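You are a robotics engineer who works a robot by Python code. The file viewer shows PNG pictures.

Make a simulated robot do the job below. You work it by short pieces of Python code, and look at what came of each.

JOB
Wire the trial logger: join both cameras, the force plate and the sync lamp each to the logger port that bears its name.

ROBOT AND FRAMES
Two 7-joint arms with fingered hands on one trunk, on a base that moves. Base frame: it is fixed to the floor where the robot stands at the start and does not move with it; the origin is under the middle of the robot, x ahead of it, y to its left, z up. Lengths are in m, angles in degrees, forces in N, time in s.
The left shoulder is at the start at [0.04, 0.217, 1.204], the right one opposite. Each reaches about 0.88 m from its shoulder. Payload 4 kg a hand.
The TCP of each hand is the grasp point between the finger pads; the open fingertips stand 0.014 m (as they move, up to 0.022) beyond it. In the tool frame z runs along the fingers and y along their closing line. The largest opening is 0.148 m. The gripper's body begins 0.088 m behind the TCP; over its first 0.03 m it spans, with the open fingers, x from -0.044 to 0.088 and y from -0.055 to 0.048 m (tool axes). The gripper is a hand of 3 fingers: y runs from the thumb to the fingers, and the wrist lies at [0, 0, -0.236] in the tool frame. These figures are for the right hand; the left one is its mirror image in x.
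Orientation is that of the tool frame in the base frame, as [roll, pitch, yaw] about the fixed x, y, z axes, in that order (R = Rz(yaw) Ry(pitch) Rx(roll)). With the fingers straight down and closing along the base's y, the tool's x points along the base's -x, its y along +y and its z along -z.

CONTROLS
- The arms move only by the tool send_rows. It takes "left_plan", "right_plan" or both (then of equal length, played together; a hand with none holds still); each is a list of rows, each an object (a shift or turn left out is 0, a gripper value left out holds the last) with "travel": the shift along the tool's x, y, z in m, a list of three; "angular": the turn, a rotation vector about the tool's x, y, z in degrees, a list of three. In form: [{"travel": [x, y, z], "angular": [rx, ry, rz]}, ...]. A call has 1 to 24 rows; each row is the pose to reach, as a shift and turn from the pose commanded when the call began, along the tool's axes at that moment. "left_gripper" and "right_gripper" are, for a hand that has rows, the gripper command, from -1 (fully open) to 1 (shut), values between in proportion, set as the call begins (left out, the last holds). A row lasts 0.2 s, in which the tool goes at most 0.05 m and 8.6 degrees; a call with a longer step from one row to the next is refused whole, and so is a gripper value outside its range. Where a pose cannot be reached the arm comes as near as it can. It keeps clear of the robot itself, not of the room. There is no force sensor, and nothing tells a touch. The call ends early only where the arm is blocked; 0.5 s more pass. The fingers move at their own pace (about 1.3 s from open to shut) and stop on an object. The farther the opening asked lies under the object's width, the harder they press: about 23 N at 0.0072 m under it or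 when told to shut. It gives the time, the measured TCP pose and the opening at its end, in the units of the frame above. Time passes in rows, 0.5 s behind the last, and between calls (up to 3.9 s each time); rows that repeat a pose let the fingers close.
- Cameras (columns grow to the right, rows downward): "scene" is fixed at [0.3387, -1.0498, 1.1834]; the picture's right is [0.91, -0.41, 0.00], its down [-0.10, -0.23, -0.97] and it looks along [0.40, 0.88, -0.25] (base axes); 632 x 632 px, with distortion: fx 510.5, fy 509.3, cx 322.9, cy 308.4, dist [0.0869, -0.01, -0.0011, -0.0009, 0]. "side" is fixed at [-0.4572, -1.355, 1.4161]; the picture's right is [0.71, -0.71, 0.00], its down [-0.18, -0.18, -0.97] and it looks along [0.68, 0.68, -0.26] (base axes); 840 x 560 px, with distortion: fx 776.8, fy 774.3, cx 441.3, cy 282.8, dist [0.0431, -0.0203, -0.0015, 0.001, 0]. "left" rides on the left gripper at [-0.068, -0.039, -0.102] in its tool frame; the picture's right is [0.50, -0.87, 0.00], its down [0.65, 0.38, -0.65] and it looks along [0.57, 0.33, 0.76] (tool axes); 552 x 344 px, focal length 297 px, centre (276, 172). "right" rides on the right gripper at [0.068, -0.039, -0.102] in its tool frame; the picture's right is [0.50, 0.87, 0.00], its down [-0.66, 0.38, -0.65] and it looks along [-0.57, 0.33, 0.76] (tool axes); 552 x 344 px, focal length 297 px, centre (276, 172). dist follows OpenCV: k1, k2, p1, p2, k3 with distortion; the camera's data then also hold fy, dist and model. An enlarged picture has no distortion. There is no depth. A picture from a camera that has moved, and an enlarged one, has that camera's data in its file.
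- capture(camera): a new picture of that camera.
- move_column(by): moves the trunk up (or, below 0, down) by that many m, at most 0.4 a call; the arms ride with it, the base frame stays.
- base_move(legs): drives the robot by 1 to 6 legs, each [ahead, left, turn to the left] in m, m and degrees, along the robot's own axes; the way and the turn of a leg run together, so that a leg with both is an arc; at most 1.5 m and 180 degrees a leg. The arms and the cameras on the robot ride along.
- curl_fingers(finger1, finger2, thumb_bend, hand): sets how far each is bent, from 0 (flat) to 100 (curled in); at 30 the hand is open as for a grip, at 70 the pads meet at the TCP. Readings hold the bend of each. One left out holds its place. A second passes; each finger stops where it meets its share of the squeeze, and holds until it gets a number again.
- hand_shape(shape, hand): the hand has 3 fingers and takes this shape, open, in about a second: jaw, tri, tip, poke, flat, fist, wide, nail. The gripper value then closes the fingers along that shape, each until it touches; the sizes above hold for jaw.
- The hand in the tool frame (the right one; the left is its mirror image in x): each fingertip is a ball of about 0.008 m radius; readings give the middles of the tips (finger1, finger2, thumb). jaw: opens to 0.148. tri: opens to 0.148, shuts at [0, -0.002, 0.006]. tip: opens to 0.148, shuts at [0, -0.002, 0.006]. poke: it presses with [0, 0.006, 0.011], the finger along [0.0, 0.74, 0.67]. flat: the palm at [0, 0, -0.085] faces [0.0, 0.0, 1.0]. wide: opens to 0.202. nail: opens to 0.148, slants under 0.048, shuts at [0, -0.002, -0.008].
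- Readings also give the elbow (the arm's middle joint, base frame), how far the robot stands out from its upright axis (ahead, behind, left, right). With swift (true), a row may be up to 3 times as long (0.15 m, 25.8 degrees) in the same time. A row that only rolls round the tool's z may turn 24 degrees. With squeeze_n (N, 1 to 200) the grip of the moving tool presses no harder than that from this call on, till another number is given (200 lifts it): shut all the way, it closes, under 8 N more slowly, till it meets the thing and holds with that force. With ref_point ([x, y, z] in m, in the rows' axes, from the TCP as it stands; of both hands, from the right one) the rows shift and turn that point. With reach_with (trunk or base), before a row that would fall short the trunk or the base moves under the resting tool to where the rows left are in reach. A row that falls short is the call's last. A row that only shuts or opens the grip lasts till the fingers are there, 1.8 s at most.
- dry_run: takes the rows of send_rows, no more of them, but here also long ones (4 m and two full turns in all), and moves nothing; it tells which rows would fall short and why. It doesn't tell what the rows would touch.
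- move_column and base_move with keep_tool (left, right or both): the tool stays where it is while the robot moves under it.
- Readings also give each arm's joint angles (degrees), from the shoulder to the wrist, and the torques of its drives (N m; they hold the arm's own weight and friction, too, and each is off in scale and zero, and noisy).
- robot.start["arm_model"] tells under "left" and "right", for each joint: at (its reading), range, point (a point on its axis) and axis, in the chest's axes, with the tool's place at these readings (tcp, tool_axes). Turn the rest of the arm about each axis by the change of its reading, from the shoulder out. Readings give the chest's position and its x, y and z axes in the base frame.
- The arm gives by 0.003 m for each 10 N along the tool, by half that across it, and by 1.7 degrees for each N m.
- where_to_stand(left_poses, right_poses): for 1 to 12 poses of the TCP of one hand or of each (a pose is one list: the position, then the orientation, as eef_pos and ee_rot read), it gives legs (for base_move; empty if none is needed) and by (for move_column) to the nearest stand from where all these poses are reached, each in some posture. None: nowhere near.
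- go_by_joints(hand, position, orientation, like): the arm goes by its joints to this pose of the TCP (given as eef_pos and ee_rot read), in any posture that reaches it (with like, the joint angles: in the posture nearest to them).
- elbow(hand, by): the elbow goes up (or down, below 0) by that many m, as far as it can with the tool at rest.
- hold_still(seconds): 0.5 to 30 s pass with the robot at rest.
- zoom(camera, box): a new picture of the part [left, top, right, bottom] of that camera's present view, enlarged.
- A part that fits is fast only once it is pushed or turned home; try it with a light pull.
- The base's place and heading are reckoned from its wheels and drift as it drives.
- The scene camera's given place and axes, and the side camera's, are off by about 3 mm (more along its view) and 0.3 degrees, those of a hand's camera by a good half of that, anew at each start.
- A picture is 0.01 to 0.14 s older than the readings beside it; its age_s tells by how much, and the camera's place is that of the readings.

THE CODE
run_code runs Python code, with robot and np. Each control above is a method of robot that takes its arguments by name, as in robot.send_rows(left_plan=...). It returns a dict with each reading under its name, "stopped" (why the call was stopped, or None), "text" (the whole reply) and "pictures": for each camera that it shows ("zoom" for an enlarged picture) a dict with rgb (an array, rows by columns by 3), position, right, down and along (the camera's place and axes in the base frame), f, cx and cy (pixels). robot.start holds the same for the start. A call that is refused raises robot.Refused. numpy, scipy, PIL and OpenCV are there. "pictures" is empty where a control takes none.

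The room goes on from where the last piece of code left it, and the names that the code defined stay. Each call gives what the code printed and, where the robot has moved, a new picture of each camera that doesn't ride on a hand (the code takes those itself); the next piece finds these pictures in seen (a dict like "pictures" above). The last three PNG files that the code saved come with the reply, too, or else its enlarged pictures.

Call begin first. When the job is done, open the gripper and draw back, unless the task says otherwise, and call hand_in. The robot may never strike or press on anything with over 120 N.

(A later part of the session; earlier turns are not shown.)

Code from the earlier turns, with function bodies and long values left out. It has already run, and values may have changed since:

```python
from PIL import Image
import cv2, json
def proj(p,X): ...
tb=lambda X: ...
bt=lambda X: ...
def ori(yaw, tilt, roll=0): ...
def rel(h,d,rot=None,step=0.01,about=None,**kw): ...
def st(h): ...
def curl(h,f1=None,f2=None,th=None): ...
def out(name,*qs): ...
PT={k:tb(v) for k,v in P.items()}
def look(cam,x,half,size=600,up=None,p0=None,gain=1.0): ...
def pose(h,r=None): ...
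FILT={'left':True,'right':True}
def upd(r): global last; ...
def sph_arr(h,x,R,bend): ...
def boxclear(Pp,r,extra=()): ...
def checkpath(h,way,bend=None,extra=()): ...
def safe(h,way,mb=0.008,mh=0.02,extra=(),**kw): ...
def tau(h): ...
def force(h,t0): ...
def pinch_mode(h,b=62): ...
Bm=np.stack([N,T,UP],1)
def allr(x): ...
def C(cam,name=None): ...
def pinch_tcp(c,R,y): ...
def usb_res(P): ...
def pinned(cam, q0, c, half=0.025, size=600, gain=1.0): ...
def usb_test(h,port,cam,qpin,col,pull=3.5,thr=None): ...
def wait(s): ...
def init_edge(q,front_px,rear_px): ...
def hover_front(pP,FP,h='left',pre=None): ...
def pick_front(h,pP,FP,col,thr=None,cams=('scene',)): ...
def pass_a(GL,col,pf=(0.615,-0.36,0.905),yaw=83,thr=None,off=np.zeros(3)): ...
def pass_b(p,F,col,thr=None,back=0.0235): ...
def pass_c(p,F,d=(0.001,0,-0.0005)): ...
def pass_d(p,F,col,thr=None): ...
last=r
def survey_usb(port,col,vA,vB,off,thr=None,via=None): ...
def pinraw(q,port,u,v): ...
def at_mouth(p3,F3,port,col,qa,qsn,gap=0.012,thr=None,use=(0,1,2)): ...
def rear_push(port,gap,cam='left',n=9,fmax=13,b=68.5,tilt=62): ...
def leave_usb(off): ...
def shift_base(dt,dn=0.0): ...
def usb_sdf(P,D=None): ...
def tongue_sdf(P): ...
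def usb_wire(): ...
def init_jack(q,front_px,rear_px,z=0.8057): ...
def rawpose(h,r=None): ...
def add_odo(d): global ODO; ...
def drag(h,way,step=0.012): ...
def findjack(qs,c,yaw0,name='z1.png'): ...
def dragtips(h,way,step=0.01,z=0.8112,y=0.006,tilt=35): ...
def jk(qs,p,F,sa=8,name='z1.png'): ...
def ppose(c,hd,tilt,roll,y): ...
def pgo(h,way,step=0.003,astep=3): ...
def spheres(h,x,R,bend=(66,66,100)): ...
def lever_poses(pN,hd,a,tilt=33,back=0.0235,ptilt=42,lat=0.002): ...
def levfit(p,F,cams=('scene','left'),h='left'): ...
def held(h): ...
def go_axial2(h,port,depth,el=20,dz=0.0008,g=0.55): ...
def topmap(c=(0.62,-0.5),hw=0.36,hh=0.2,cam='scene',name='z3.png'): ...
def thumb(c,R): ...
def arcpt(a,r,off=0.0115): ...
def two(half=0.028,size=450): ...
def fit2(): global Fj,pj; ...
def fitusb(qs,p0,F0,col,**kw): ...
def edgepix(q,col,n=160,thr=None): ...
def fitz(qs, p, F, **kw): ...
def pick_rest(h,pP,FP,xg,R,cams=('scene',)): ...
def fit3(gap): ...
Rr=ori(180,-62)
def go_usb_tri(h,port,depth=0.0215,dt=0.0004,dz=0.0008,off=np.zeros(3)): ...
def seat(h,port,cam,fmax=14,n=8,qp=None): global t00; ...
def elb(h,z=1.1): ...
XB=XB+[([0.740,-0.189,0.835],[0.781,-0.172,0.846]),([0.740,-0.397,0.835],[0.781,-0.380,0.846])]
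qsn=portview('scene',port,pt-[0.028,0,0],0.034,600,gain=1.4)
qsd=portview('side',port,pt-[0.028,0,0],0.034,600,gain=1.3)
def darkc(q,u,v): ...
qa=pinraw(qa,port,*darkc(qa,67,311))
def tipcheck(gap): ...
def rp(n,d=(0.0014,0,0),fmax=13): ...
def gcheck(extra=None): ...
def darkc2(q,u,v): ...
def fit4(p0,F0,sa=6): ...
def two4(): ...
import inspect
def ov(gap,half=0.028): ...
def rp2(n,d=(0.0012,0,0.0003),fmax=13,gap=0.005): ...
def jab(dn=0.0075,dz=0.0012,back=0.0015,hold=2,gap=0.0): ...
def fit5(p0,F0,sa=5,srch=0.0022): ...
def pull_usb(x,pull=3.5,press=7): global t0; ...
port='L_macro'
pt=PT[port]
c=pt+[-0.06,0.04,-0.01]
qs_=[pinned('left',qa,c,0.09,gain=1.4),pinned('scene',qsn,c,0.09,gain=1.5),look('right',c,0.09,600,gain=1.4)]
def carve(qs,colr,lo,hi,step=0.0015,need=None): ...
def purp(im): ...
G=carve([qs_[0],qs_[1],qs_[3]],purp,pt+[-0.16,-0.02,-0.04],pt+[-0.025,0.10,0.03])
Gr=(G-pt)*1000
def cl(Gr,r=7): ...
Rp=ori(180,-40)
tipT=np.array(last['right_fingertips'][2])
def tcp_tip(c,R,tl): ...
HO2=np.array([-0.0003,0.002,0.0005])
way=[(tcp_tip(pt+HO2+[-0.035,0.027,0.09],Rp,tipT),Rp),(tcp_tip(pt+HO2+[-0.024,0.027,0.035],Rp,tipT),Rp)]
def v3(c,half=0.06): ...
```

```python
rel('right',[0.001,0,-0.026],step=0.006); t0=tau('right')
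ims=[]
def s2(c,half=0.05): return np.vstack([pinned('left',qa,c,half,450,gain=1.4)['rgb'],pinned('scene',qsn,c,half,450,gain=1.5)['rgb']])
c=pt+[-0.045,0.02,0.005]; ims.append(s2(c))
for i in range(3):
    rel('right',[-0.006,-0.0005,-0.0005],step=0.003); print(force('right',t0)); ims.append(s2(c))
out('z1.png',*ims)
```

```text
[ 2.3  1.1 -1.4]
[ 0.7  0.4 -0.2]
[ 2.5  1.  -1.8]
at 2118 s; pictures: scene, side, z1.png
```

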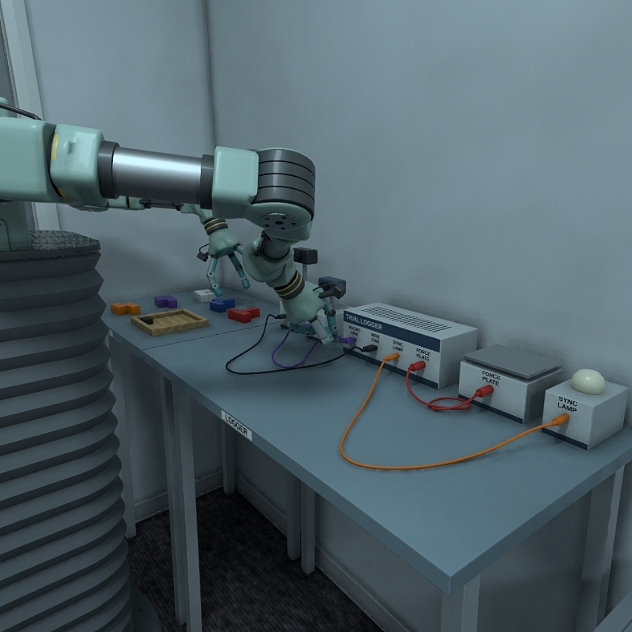

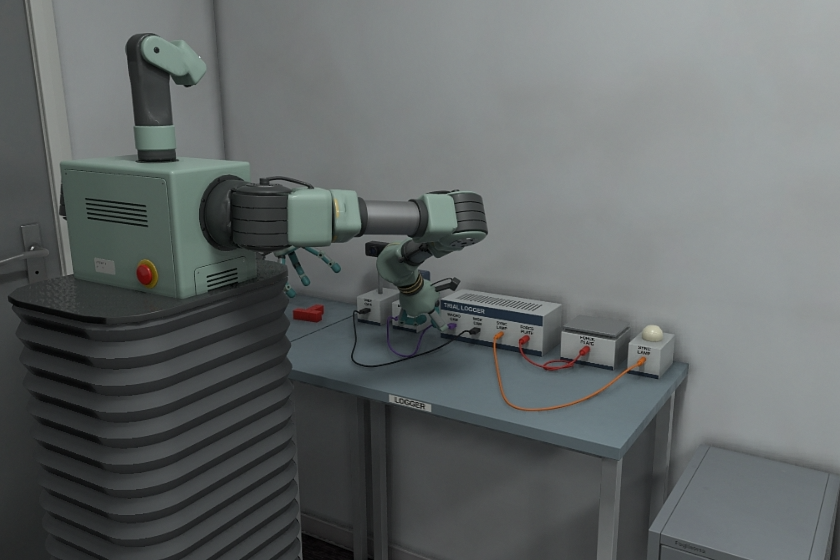

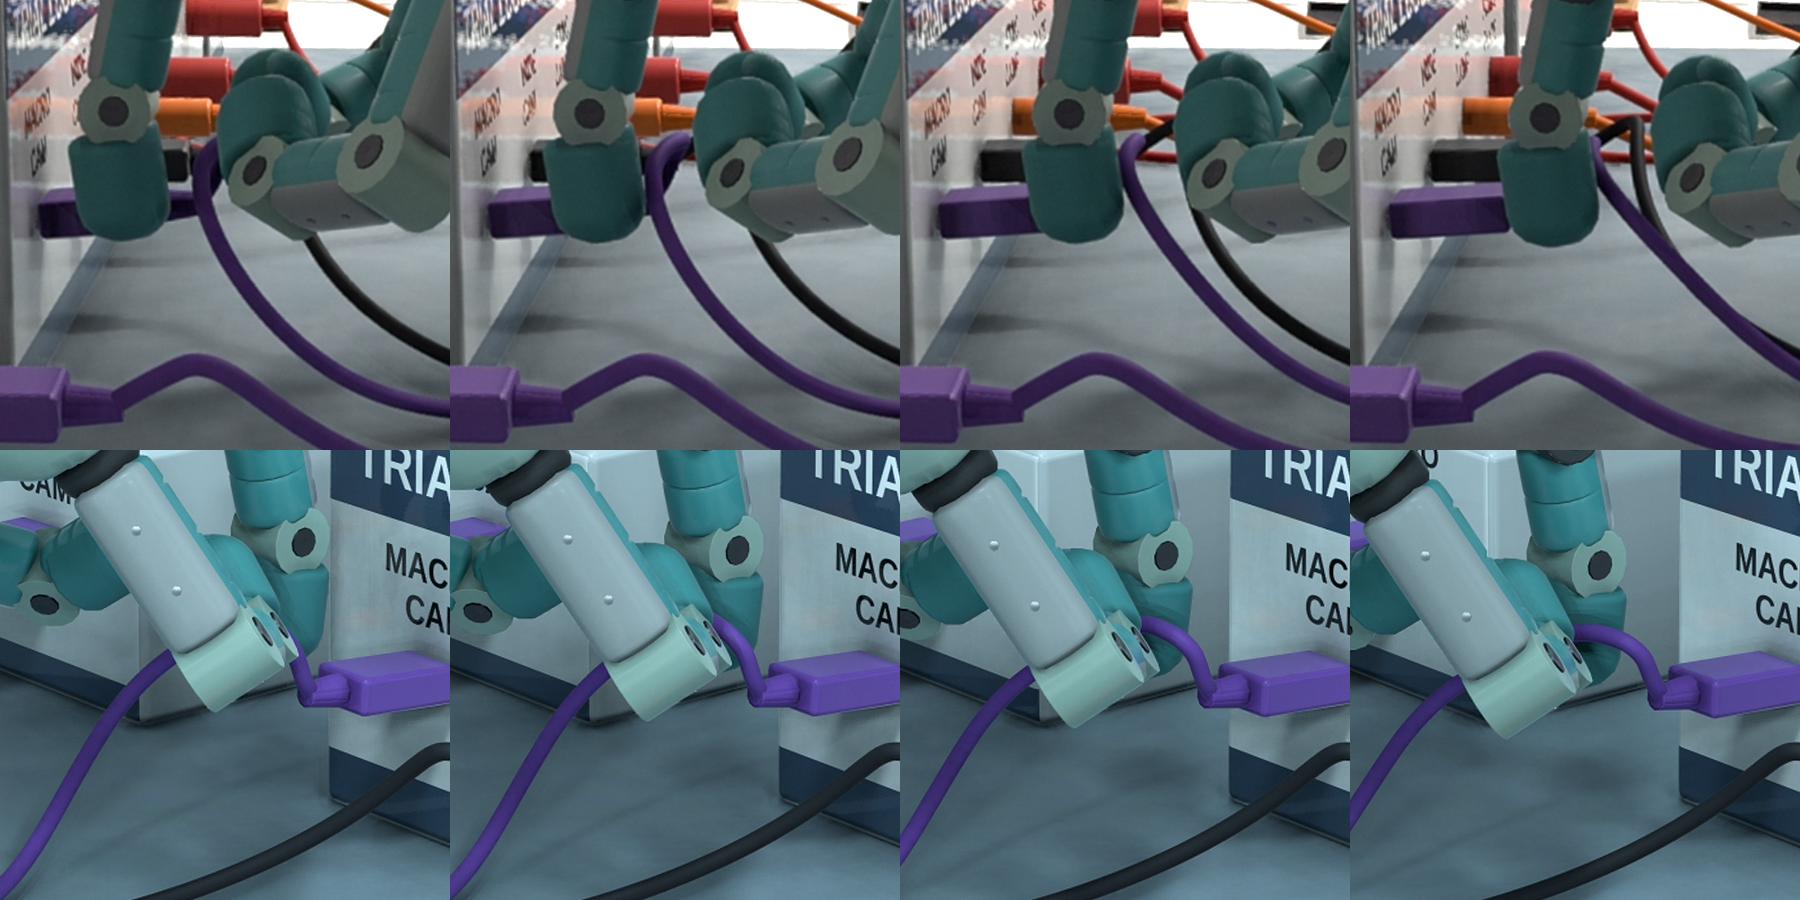

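```python
ims=[]
for i in range(4):
    rel('right',[-0.006,-0.002,-0.001],step=0.003); F_=force('right',t0); print(F_); ims.append(s2(c))
    if np.linalg.norm(F_[:2])>4.5: break
out('z1.png',*ims)
```

```text
[ 2.4  0.9 -1.1]
[ 3.   1.  -1.3]
[ 2.2  1.1 -0.6]
[ 2.7  1.3 -0.7]
at 2122 s; pictures: scene, side, z1.png
```

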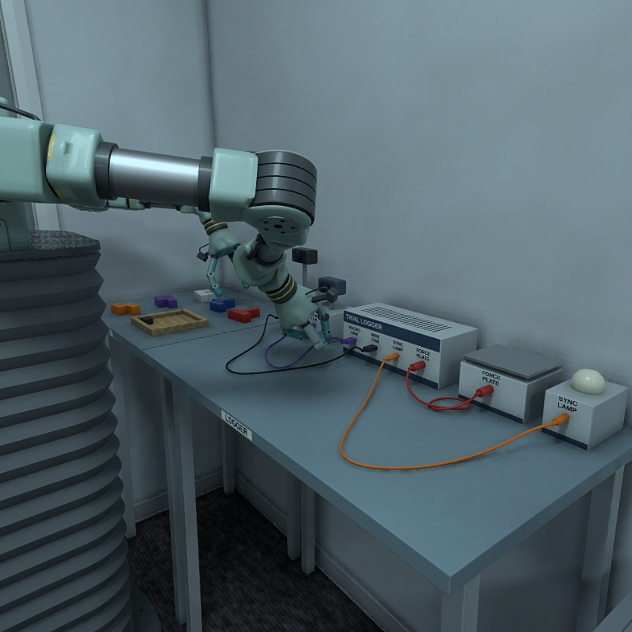

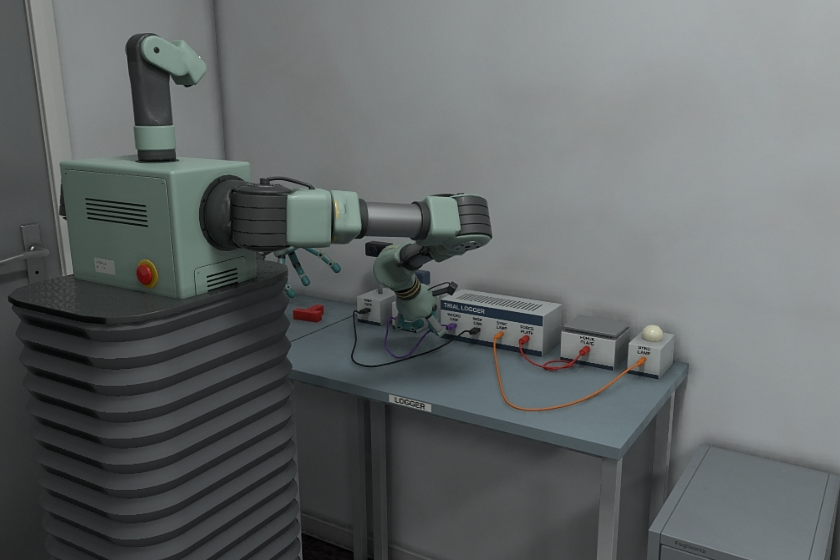

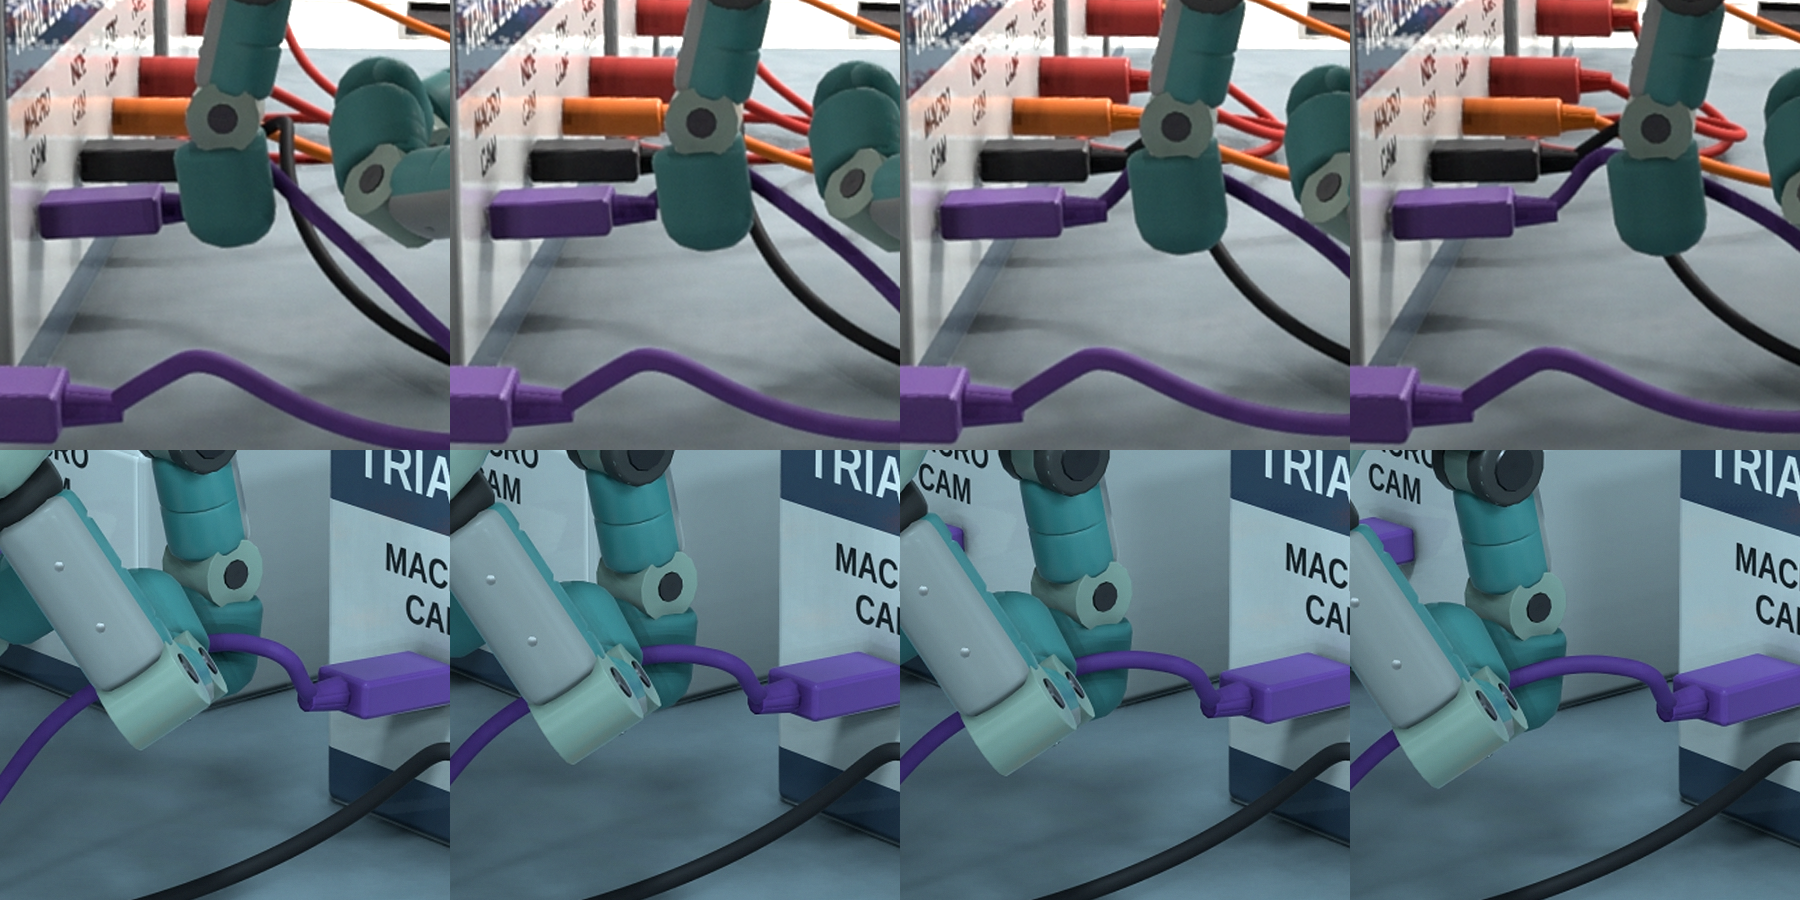

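```python
rel('right',[0.002,0.012,0],step=0.004); rel('right',[0,0.004,0.035],step=0.008); rel('right',[-0.01,-0.01,0.06],step=0.02)
def fitall(k,cl,F0=Bm):
    c=PT[k]-[0.016,0,0]; qq=[pinned('left',qa,c,0.028,gain=1.3),pinned('scene',qsn,c,0.028,gain=1.4),pinned('side',qsd,c,0.028,gain=1.4)]
    p,F=fitusb(qq,PT[k]-[0.0005,0,0],F0,cl,shift=0.0003,srch=0.003,wts=[1,1,1]); print(k,'face rel',((p-PT[k])*1000).round(1),'rear',((p-0.030*tb(F[:,0])-PT[k])*1000).round(1)); return p,F
p,F=fitall('L_macro','purple'); Image.open('z1.png').save('z2.png')
v3(pt+[-0.06,0.02,-0.005],0.09)
```

```text
face [ 0.7793 -0.3256  0.8412] ypr [3.8, -1.5, -2.2] inl [157, 173, 85] shifts [ 0.5  0.7  0.2 -0.4 -0.1 -0.4]
L_macro face rel [-1.4 -1.4  1.1] rear [-31.3  -3.4   1.8]
at 2126 s; pictures: scene, side, z2.png, z1.png
```

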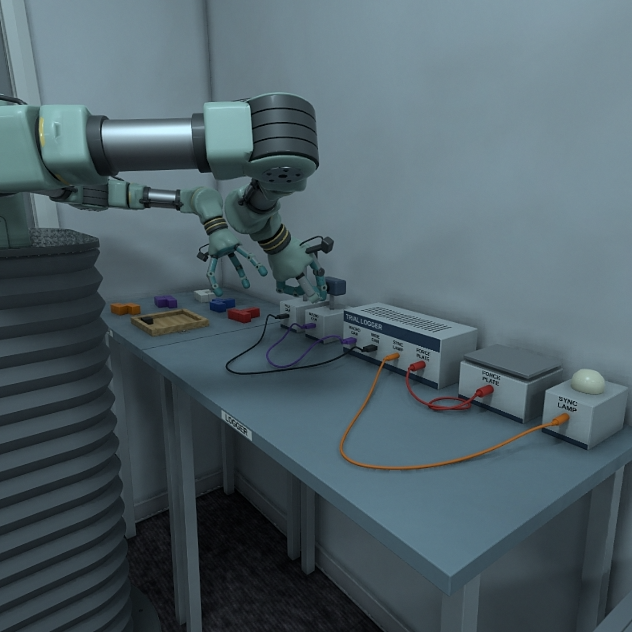

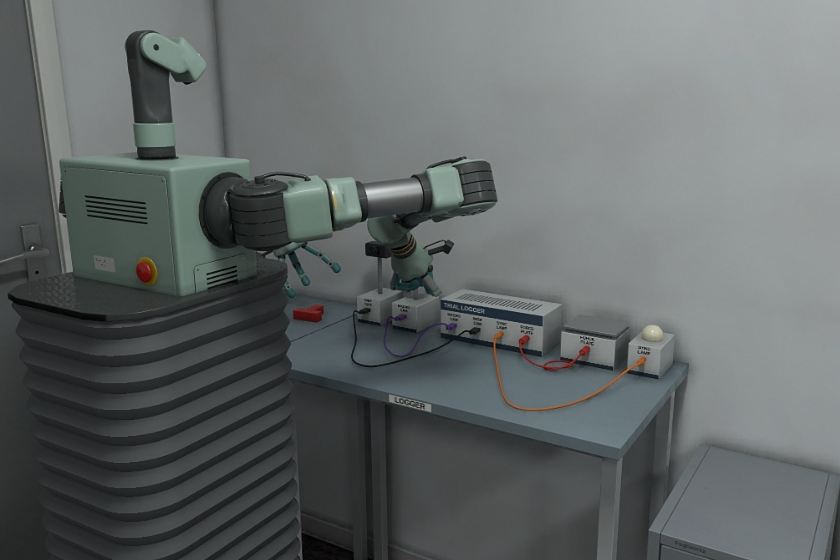

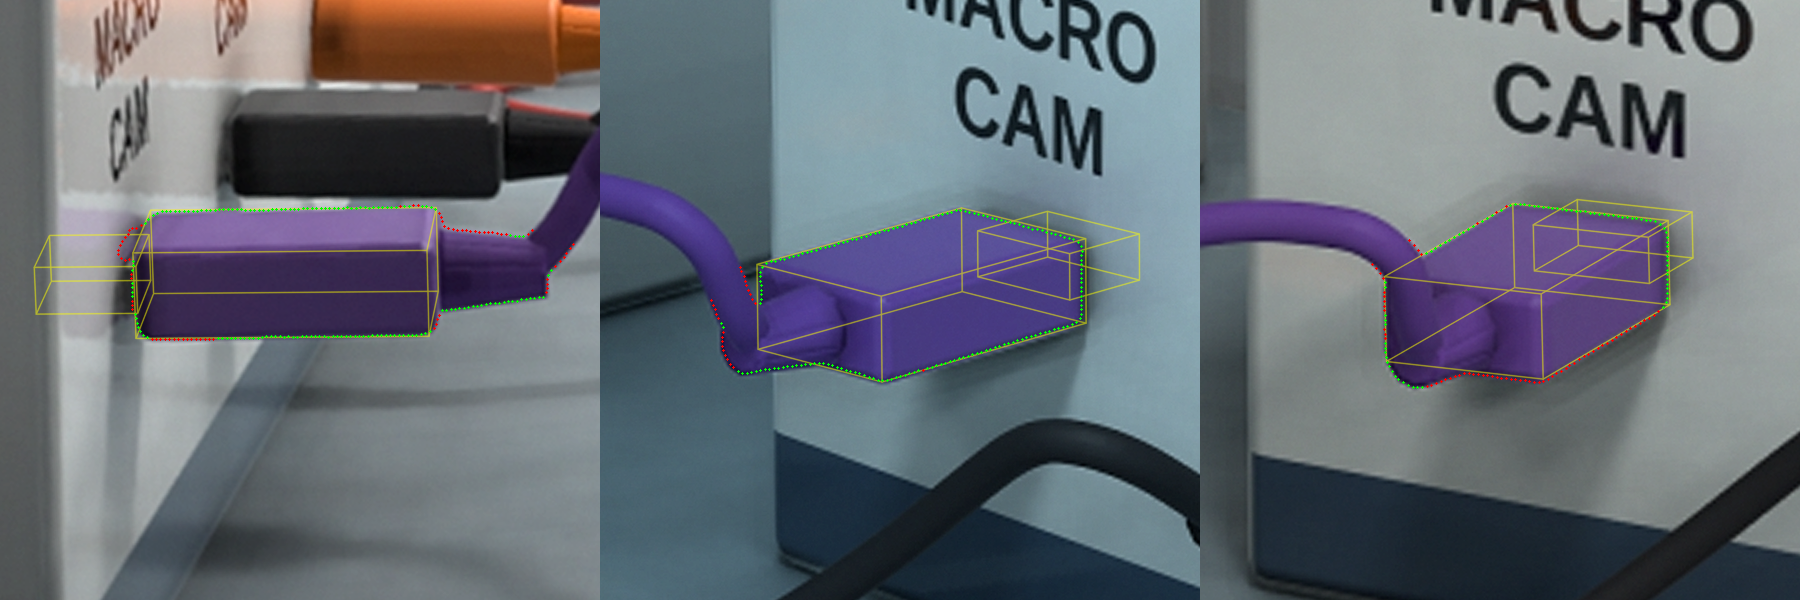

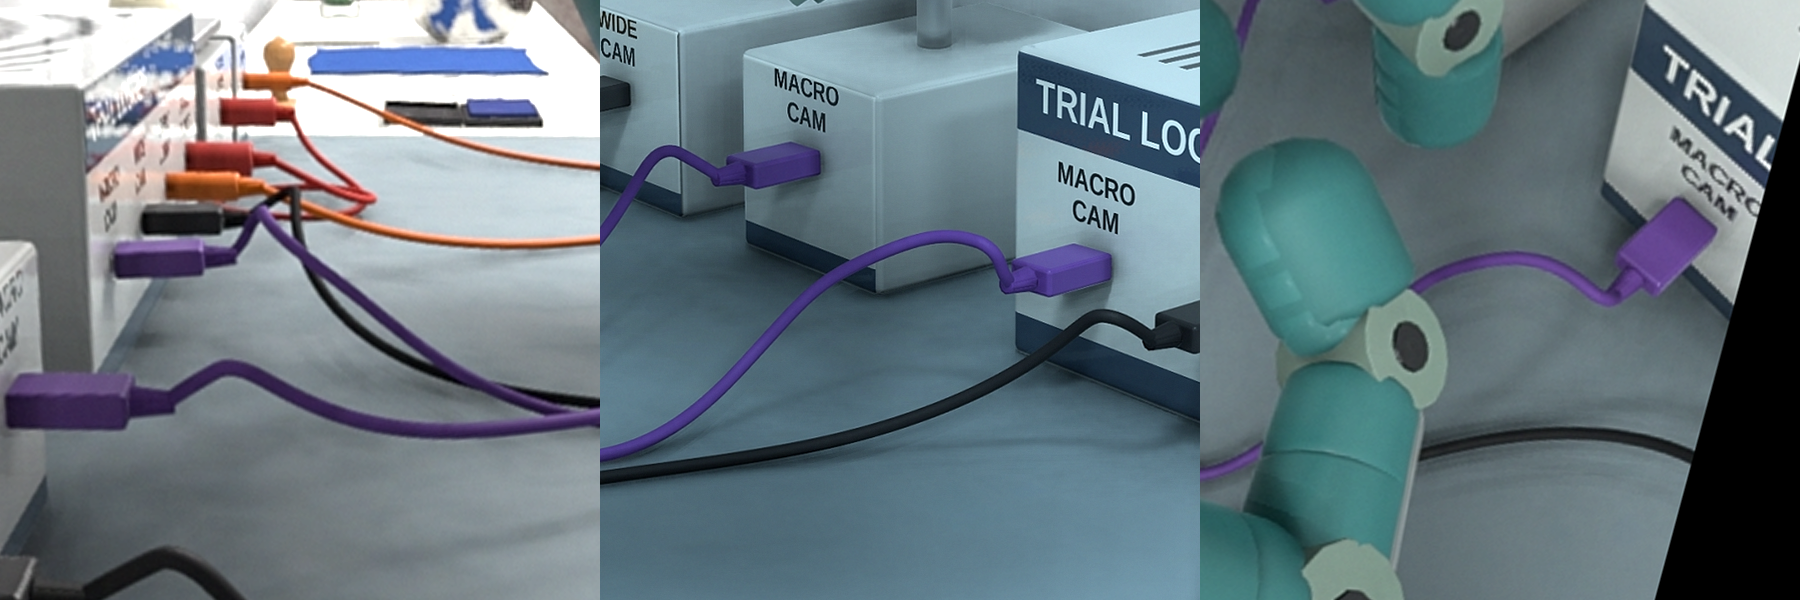

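```python
c=pt+[-0.07,0.02,-0.01]
qs_=[pinned('left',qa,c,0.08,gain=1.4),pinned('scene',qsn,c,0.08,gain=1.5),pinned('side',qsd,c,0.08,gain=1.5)]
G=carve(qs_,purp,pt+[-0.16,-0.012,-0.04],pt+[-0.042,0.06,0.03]); Gr=(G-pt)*1000; print(cl(Gr).round().tolist())
Gp=G.copy()
for b in (55,61,66):
    Pp,r,nm=sph_arr('right',pt+[-0.035,0,0.0105],Rr,(b,b,100))
    d=np.linalg.norm(Pp[:,None]-Gp[None],axis=2).min(1)-r
    print(b,[(n_,((P_-pt)*1000).round().tolist(),round(d_*1000,1)) for n_,P_,d_ in zip(nm,Pp,d) if d_<0.004])
out('z1.png',*qs_)
```

```text
[[-44.0, -5.0, 12.0], [-47.0, -4.0, 16.0], [-49.0, 4.0, 17.0], [-46.0, 8.0, 15.0], [-44.0, 14.0, 13.0], [-44.0, 20.0, 12.0], [-43.0, 26.0, 11.0], [-55.0, 18.0, 14.0], [-58.0, 17.0, 12.0], [-61.0, 24.0, 10.0], [-65.0, 28.0, 7.0], [-71.0, 32.0, 4.0], [-76.0, 35.0, 1.0], [-82.0, 36.0, -3.0], [-87.0, 38.0, -7.0], [-92.0, 38.0, -11.0], [-97.0, 39.0, -15.0], [-102.0, 38.0, -18.0], [-107.0, 39.0, -22.0], [-114.0, 37.0, -25.0], [-119.0, 37.0, -28.0], [-125.0, 36.0, -30.0], [-131.0, 36.0, -32.0], [-135.0, 39.0, -35.0], [-142.0, 36.0, -35.0], [-147.0, 36.0, -35.0], [-125.0, 43.0, -36.0], [-118.0, 45.0, -36.0], [-112.0, 47.0, -35.0], [-107.0, 49.0, -34.0], [-52.0, 11.0, 16.0], [-49.0, -11.0, 13.0], [-43.0, -12.0, 11.0]]
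55 [('f21', [-63.0, 41.0, -1.0], np.float64(0.1)), ('f21', [-71.0, 42.0, 2.0], np.float64(-6.1)), ('f22', [-80.0, 44.0, 6.0], np.float64(-3.9)), ('th1', [-64.0, 0.0, 15.0], np.float64(2.9)), ('th1', [-62.0, 0.0, 25.0], np.float64(3.0))]
61 [('f21', [-60.0, 34.0, 1.0], np.float64(-3.1)), ('f21', [-69.0, 37.0, 4.0], np.float64(-8.4)), ('f22', [-78.0, 40.0, 7.0], np.float64(-5.6)), ('th1', [-64.0, 0.0, 15.0], np.float64(2.9)), ('th1', [-62.0, 0.0, 25.0], np.float64(3.0))]
66 [('f10', [-33.0, -13.0, 1.0], np.float64(3.6)), ('f10', [-38.0, -17.0, 1.0], np.float64(1.8)), ('f10', [-43.0, -21.0, 1.0], np.float64(3.1)), ('f20', [-38.0, 17.0, 1.0], np.float64(1.9)), ('f20', [-43.0, 21.0, 1.0], np.float64(0.7)), ('f21', [-48.0, 25.0, 1.0], np.float64(1.7)), ('f21', [-57.0, 29.0, 3.0], np.float64(-4.4)), ('f21', [-67.0, 33.0, 6.0], np.float64(-10.3)), ('f22', [-76.0, 36.0, 8.0], np.float64(-6.8)), ('th1', [-64.0, 0.0, 15.0], np.float64(2.9)), ('th1', [-62.0, 0.0, 25.0], np.float64(3.0))]
at 2126 s; pictures: z1.png
```

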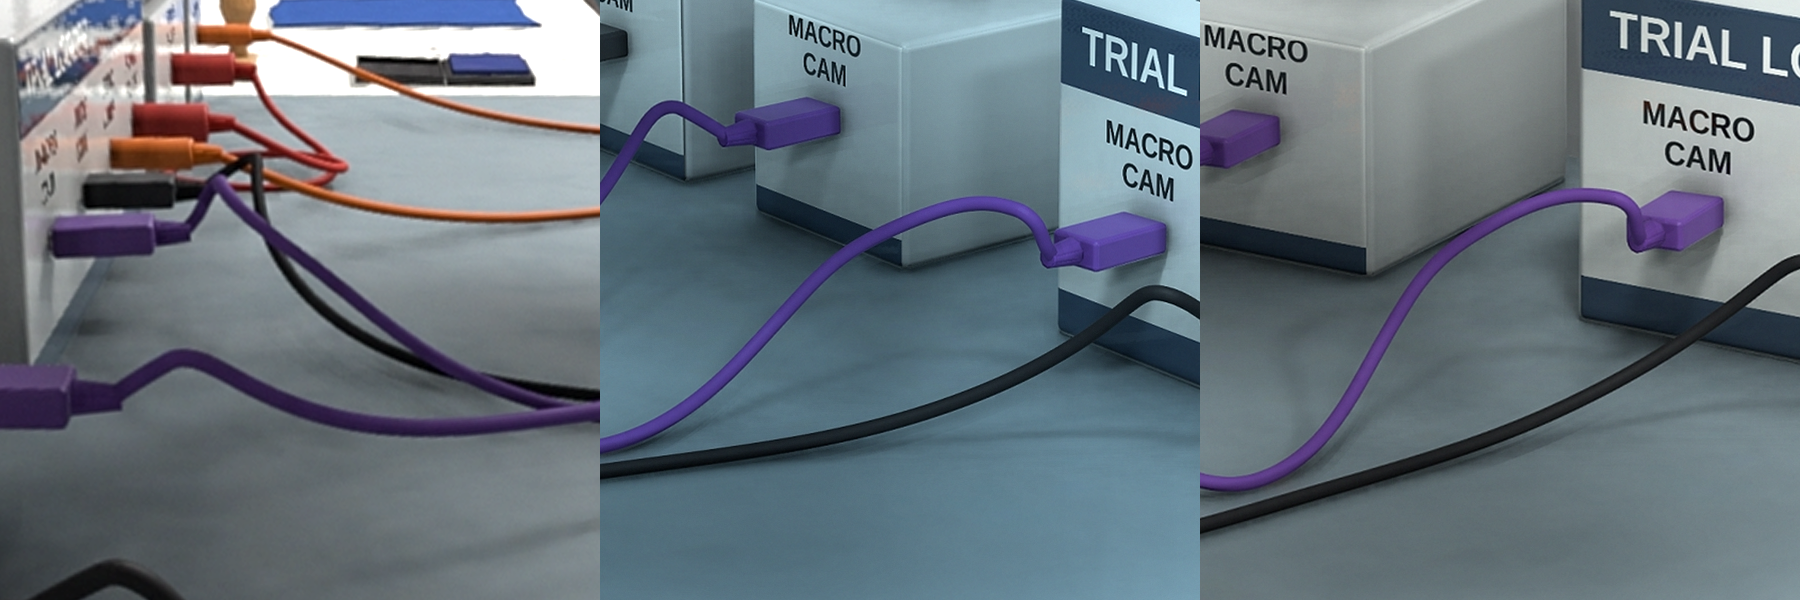

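```python
def blk(im):
    im=im.astype(int); return (im.max(2)<62)&(im[...,2]-im[...,0]<25)
c=PT['L_wide']+[-0.07,0.03,-0.01]
qb_=[pinned('left',qa,c,0.08,gain=1.0),pinned('scene',qsn,c,0.08,gain=1.0),pinned('side',qsd,c,0.08,gain=1.0)]
def blk(im):
    im=im.astype(int); return (im.max(2)<42)&(im[...,2]-im[...,1]<12)
out('z1.png',*[np.where(blk(q['rgb'])[...,None],np.array([255,0,0],np.uint8),q['rgb']) for q in qb_])
Gb=carve(qb_,blk,PT['L_wide']+[-0.16,-0.012,-0.04],PT['L_wide']+[-0.042,0.10,0.03]); print(cl((Gb-PT['L_wide'])*1000).round().tolist())
for tl in (-62,-52,-45,-38):
    R=ori(180,tl)
    for b in (61,66):
        x=pinch_tcp(pt+[-0.034,0,0],R,0.0068)
        Pp,r,nm=sph_arr('right',x,R,(b,b,100))
        dp=np.linalg.norm(Pp[:,None]-Gp[None],axis=2).min(1)-r; db=np.linalg.norm(Pp[:,None]-Gb[None],axis=2).min(1)-r
        print(tl,b,'purple',nm[dp.argmin()],round(dp.min()*1000,1),'black',nm[db.argmin()],round(db.min()*1000,1),'box',round(boxclear(Pp,r,()),4))
```

```text
[[-46.0, -5.0, 8.0], [-51.0, -8.0, 10.0], [-52.0, 1.0, 11.0], [-50.0, 4.0, 9.0], [-53.0, 10.0, 5.0], [-56.0, 14.0, 1.0], [-57.0, 20.0, -3.0], [-59.0, 25.0, -10.0], [-63.0, 30.0, -13.0], [-66.0, 35.0, -17.0], [-70.0, 39.0, -20.0], [-75.0, 44.0, -23.0], [-80.0, 48.0, -26.0], [-85.0, 52.0, -28.0], [-91.0, 55.0, -30.0], [-96.0, 59.0, -32.0], [-101.0, 62.0, -33.0], [-108.0, 65.0, -35.0], [-111.0, 69.0, -36.0], [-113.0, 74.0, -36.0], [-105.0, 69.0, -34.0], [-125.0, 69.0, -36.0], [-132.0, 72.0, -36.0], [-134.0, 75.0, -37.0], [-128.0, 79.0, -39.0], [-127.0, 74.0, -40.0], [-58.0, 32.0, -7.0], [-57.0, 13.0, -11.0], [-56.0, 4.0, -5.0], [-55.0, -3.0, -6.0], [-54.0, -10.0, -7.0], [-44.0, -11.0, 5.0], [-45.0, 8.0, 8.0], [-61.0, 8.0, 5.0]]
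-62 61 purple f21 -9.0 black f11 -3.3 box 0.0262
-62 66 purple f21 -10.1 black f11 -1.3 box 0.0252
-52 61 purple f21 -6.6 black f11 -0.6 box 0.0267
-52 66 purple f21 -8.7 black f11 2.8 box 0.0253
-45 61 purple f21 -6.5 black f11 1.3 box 0.0271
-45 66 purple f21 -7.2 black f11 5.7 box 0.0254
-38 61 purple f21 -5.0 black f11 3.4 box 0.0251
-38 66 purple f21 -7.2 black f11 7.5 box 0.0251
at 2126 s; pictures: z1.png
```

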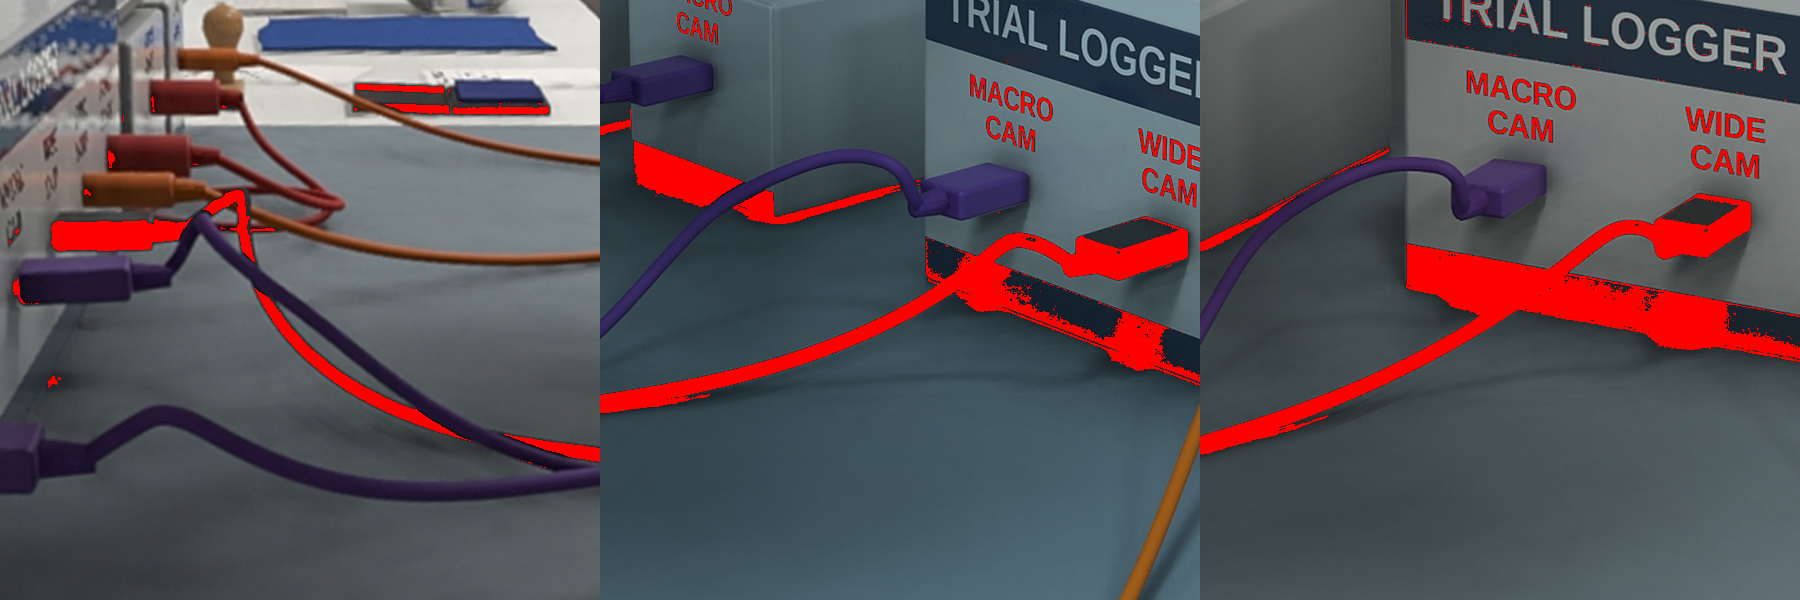

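```python
upd(robot.hand_shape(shape='jaw',hand='right')) if False else None
rel('right',[-0.01,0,0.02],step=0.015)
curl('right',35,35,35); wait(1.0); pinch_mode('right',58); st('right')
R45=ori(180,-45); rear=p-0.030*tb(F[:,0]); print(rear)
xc=pinch_tcp(rear+[-0.001,0.002,0.0005],R45,0.0075); print(xc)
safe('right',[(xc+[-0.006,0,0.07],R45),(xc+[-0.003,0,0.03],R45)],extra=XB)
v3(pt+[-0.04,0.0,0.01])
```

```text
right tb [ 0.6927 -0.298   0.9647] yaw -179.9 tilt -39.9 roll 0.2 q [100, 40, -115, 117, 68, -79, -65] bend [57.0, 57.0, 100.0] tips [[0.0279, 0.0148, 0.006], [-0.0279, 0.0161, 0.0058], [-0.0003, 0.0275, -0.0383]]
[ 0.7493 -0.3276  0.842 ]
[ 0.7494 -0.3256  0.8521]
at 2138 s; pictures: scene, side, z1.png
```

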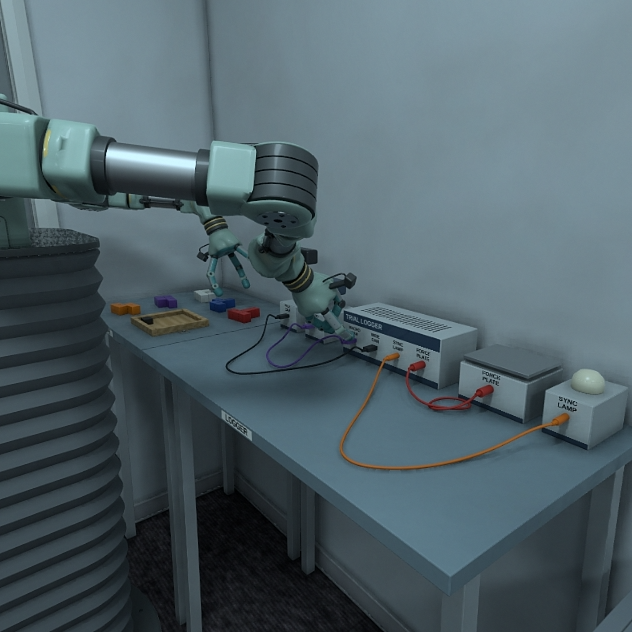

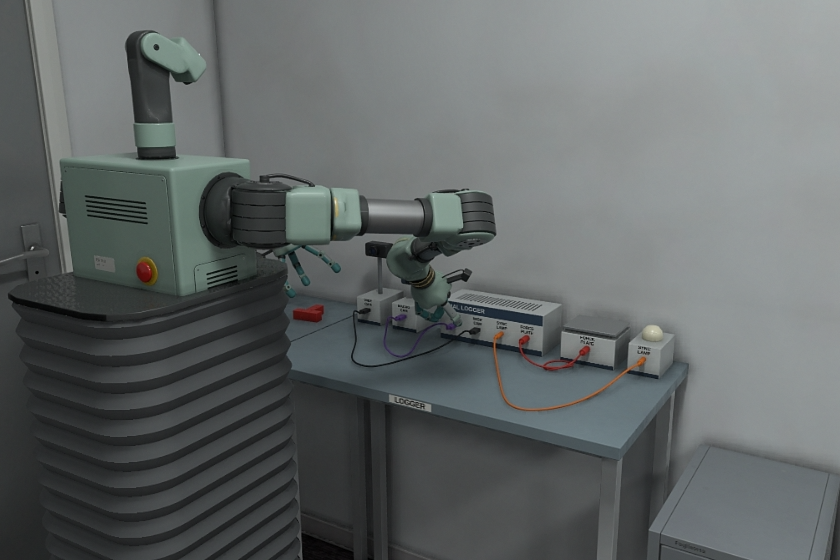

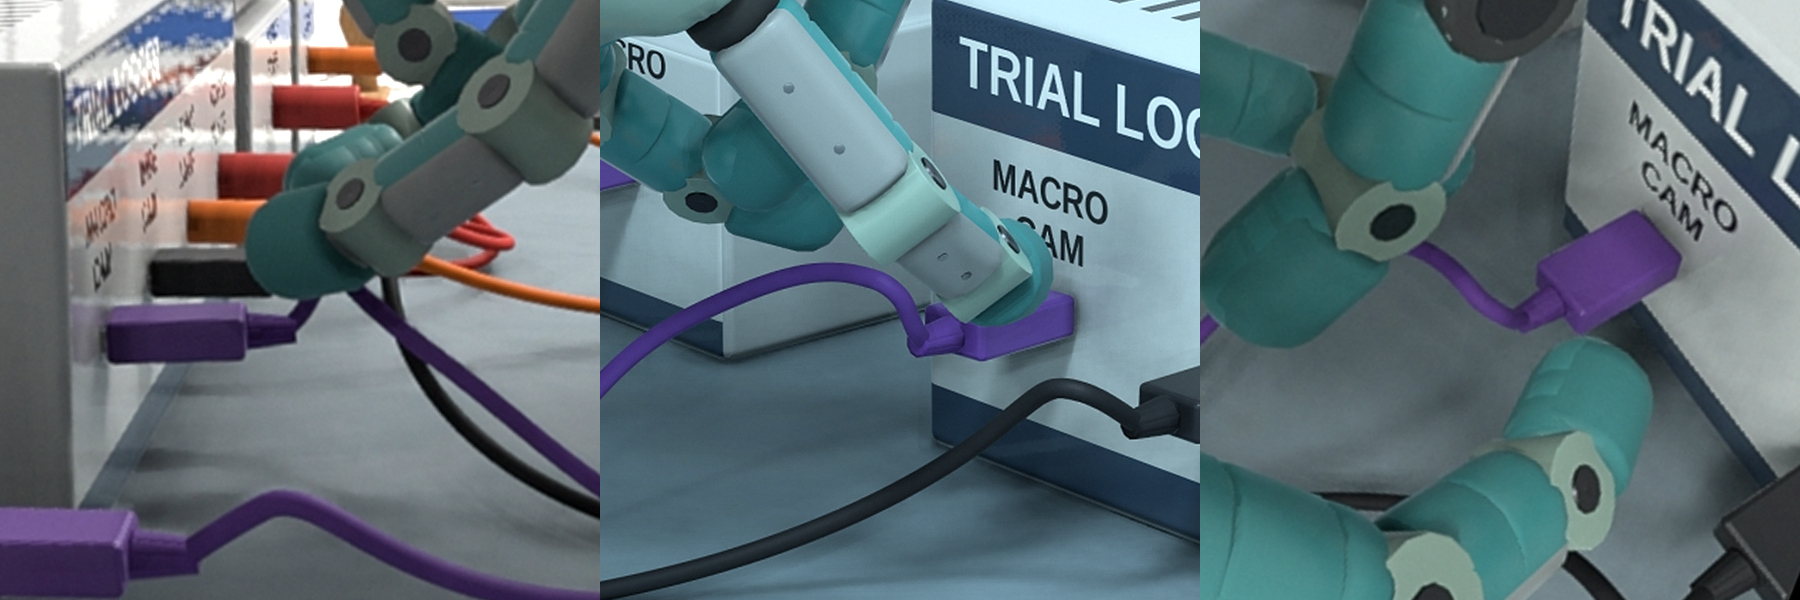

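```python
curl('right',60.5,60.5); t0=tau('right'); ims=[]; c=pt+[-0.04,0.005,0.0]
def s3(c,half=0.045): return np.vstack([pinned('left',qa,c,half,400,gain=1.4)['rgb'],pinned('scene',qsn,c,half,400,gain=1.5)['rgb'],look('right',c,half,400,gain=1.4)['rgb']])
for d in ([0.003,0,-0.012],[0,0,-0.009],[0,0,-0.009]):
    rel('right',d,step=0.004); print(force('right',t0)); ims.append(s3(c))
out('z1.png',*ims); print(tb(pose('right')[0]).round(4),tb(rawpose('right')[0]).round(4))
```

```text
[-0.7  0.   0.2]
[-1.7 -0.2  1.1]
[-0.2  0.4  0.4]
[ 0.7497 -0.3245  0.8526] [ 0.7495 -0.3233  0.8531]
at 2142 s; pictures: scene, side, z1.png
```

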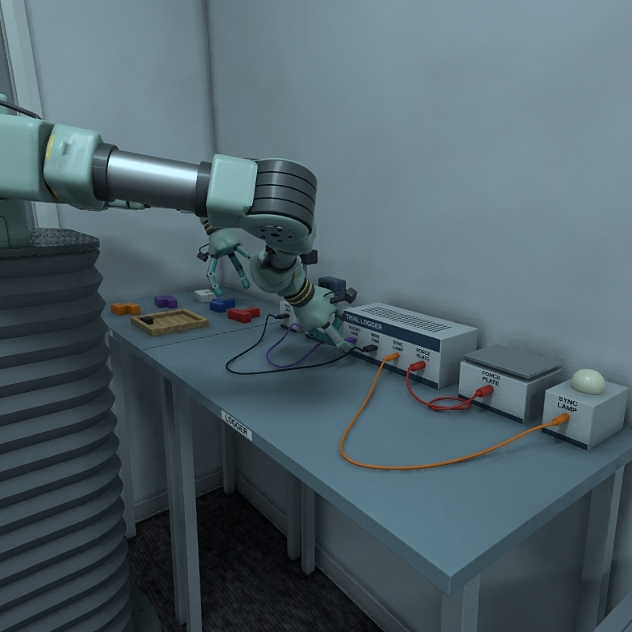

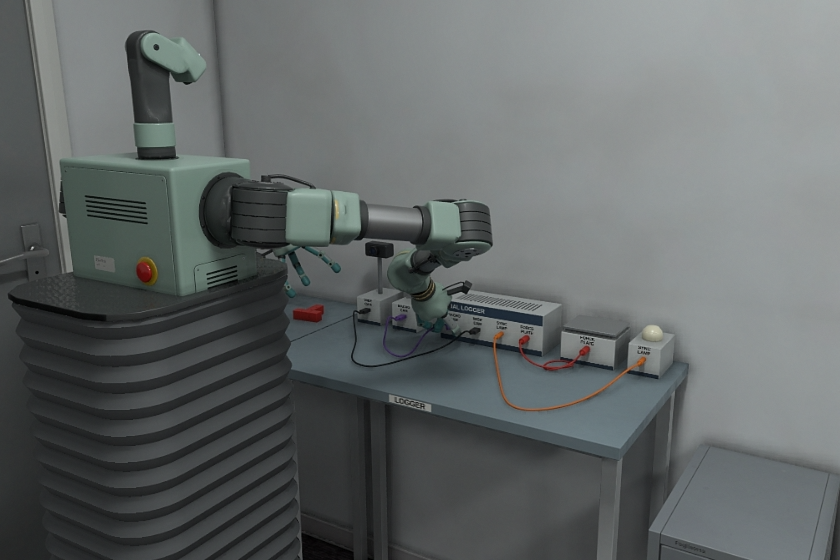

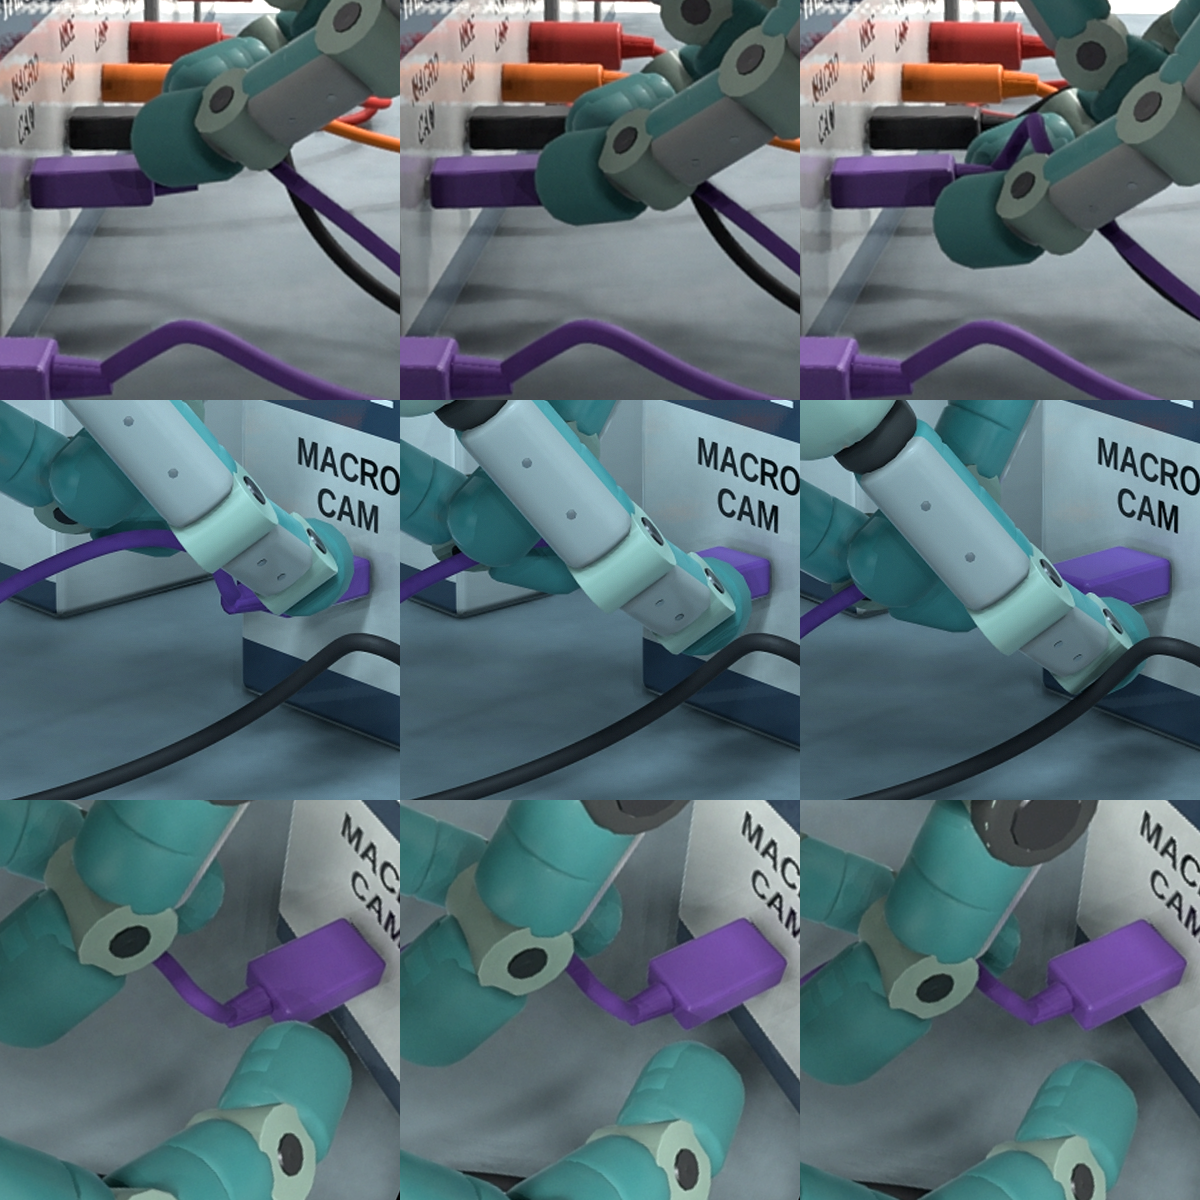

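```python
FILT['right']=False; rel('right',[0,-0.0006,-0.0003]); t0=tau('right')
curl('right',70,70); wait(0.8); print(force('right',t0),last['right_fingertips'][:2],last['right_bend'],tb(rawpose('right')[0]).round(4)); ov(0.0)
```

```text
[-5.8  0.6 -1. ] [[0.0115, 0.0045, 0.0085], [-0.0133, 0.0069, 0.009]] [67.0, 66.0, 100.0] [ 0.7469 -0.3244  0.8514]
at 2145 s; pictures: scene, side, z1.png
```

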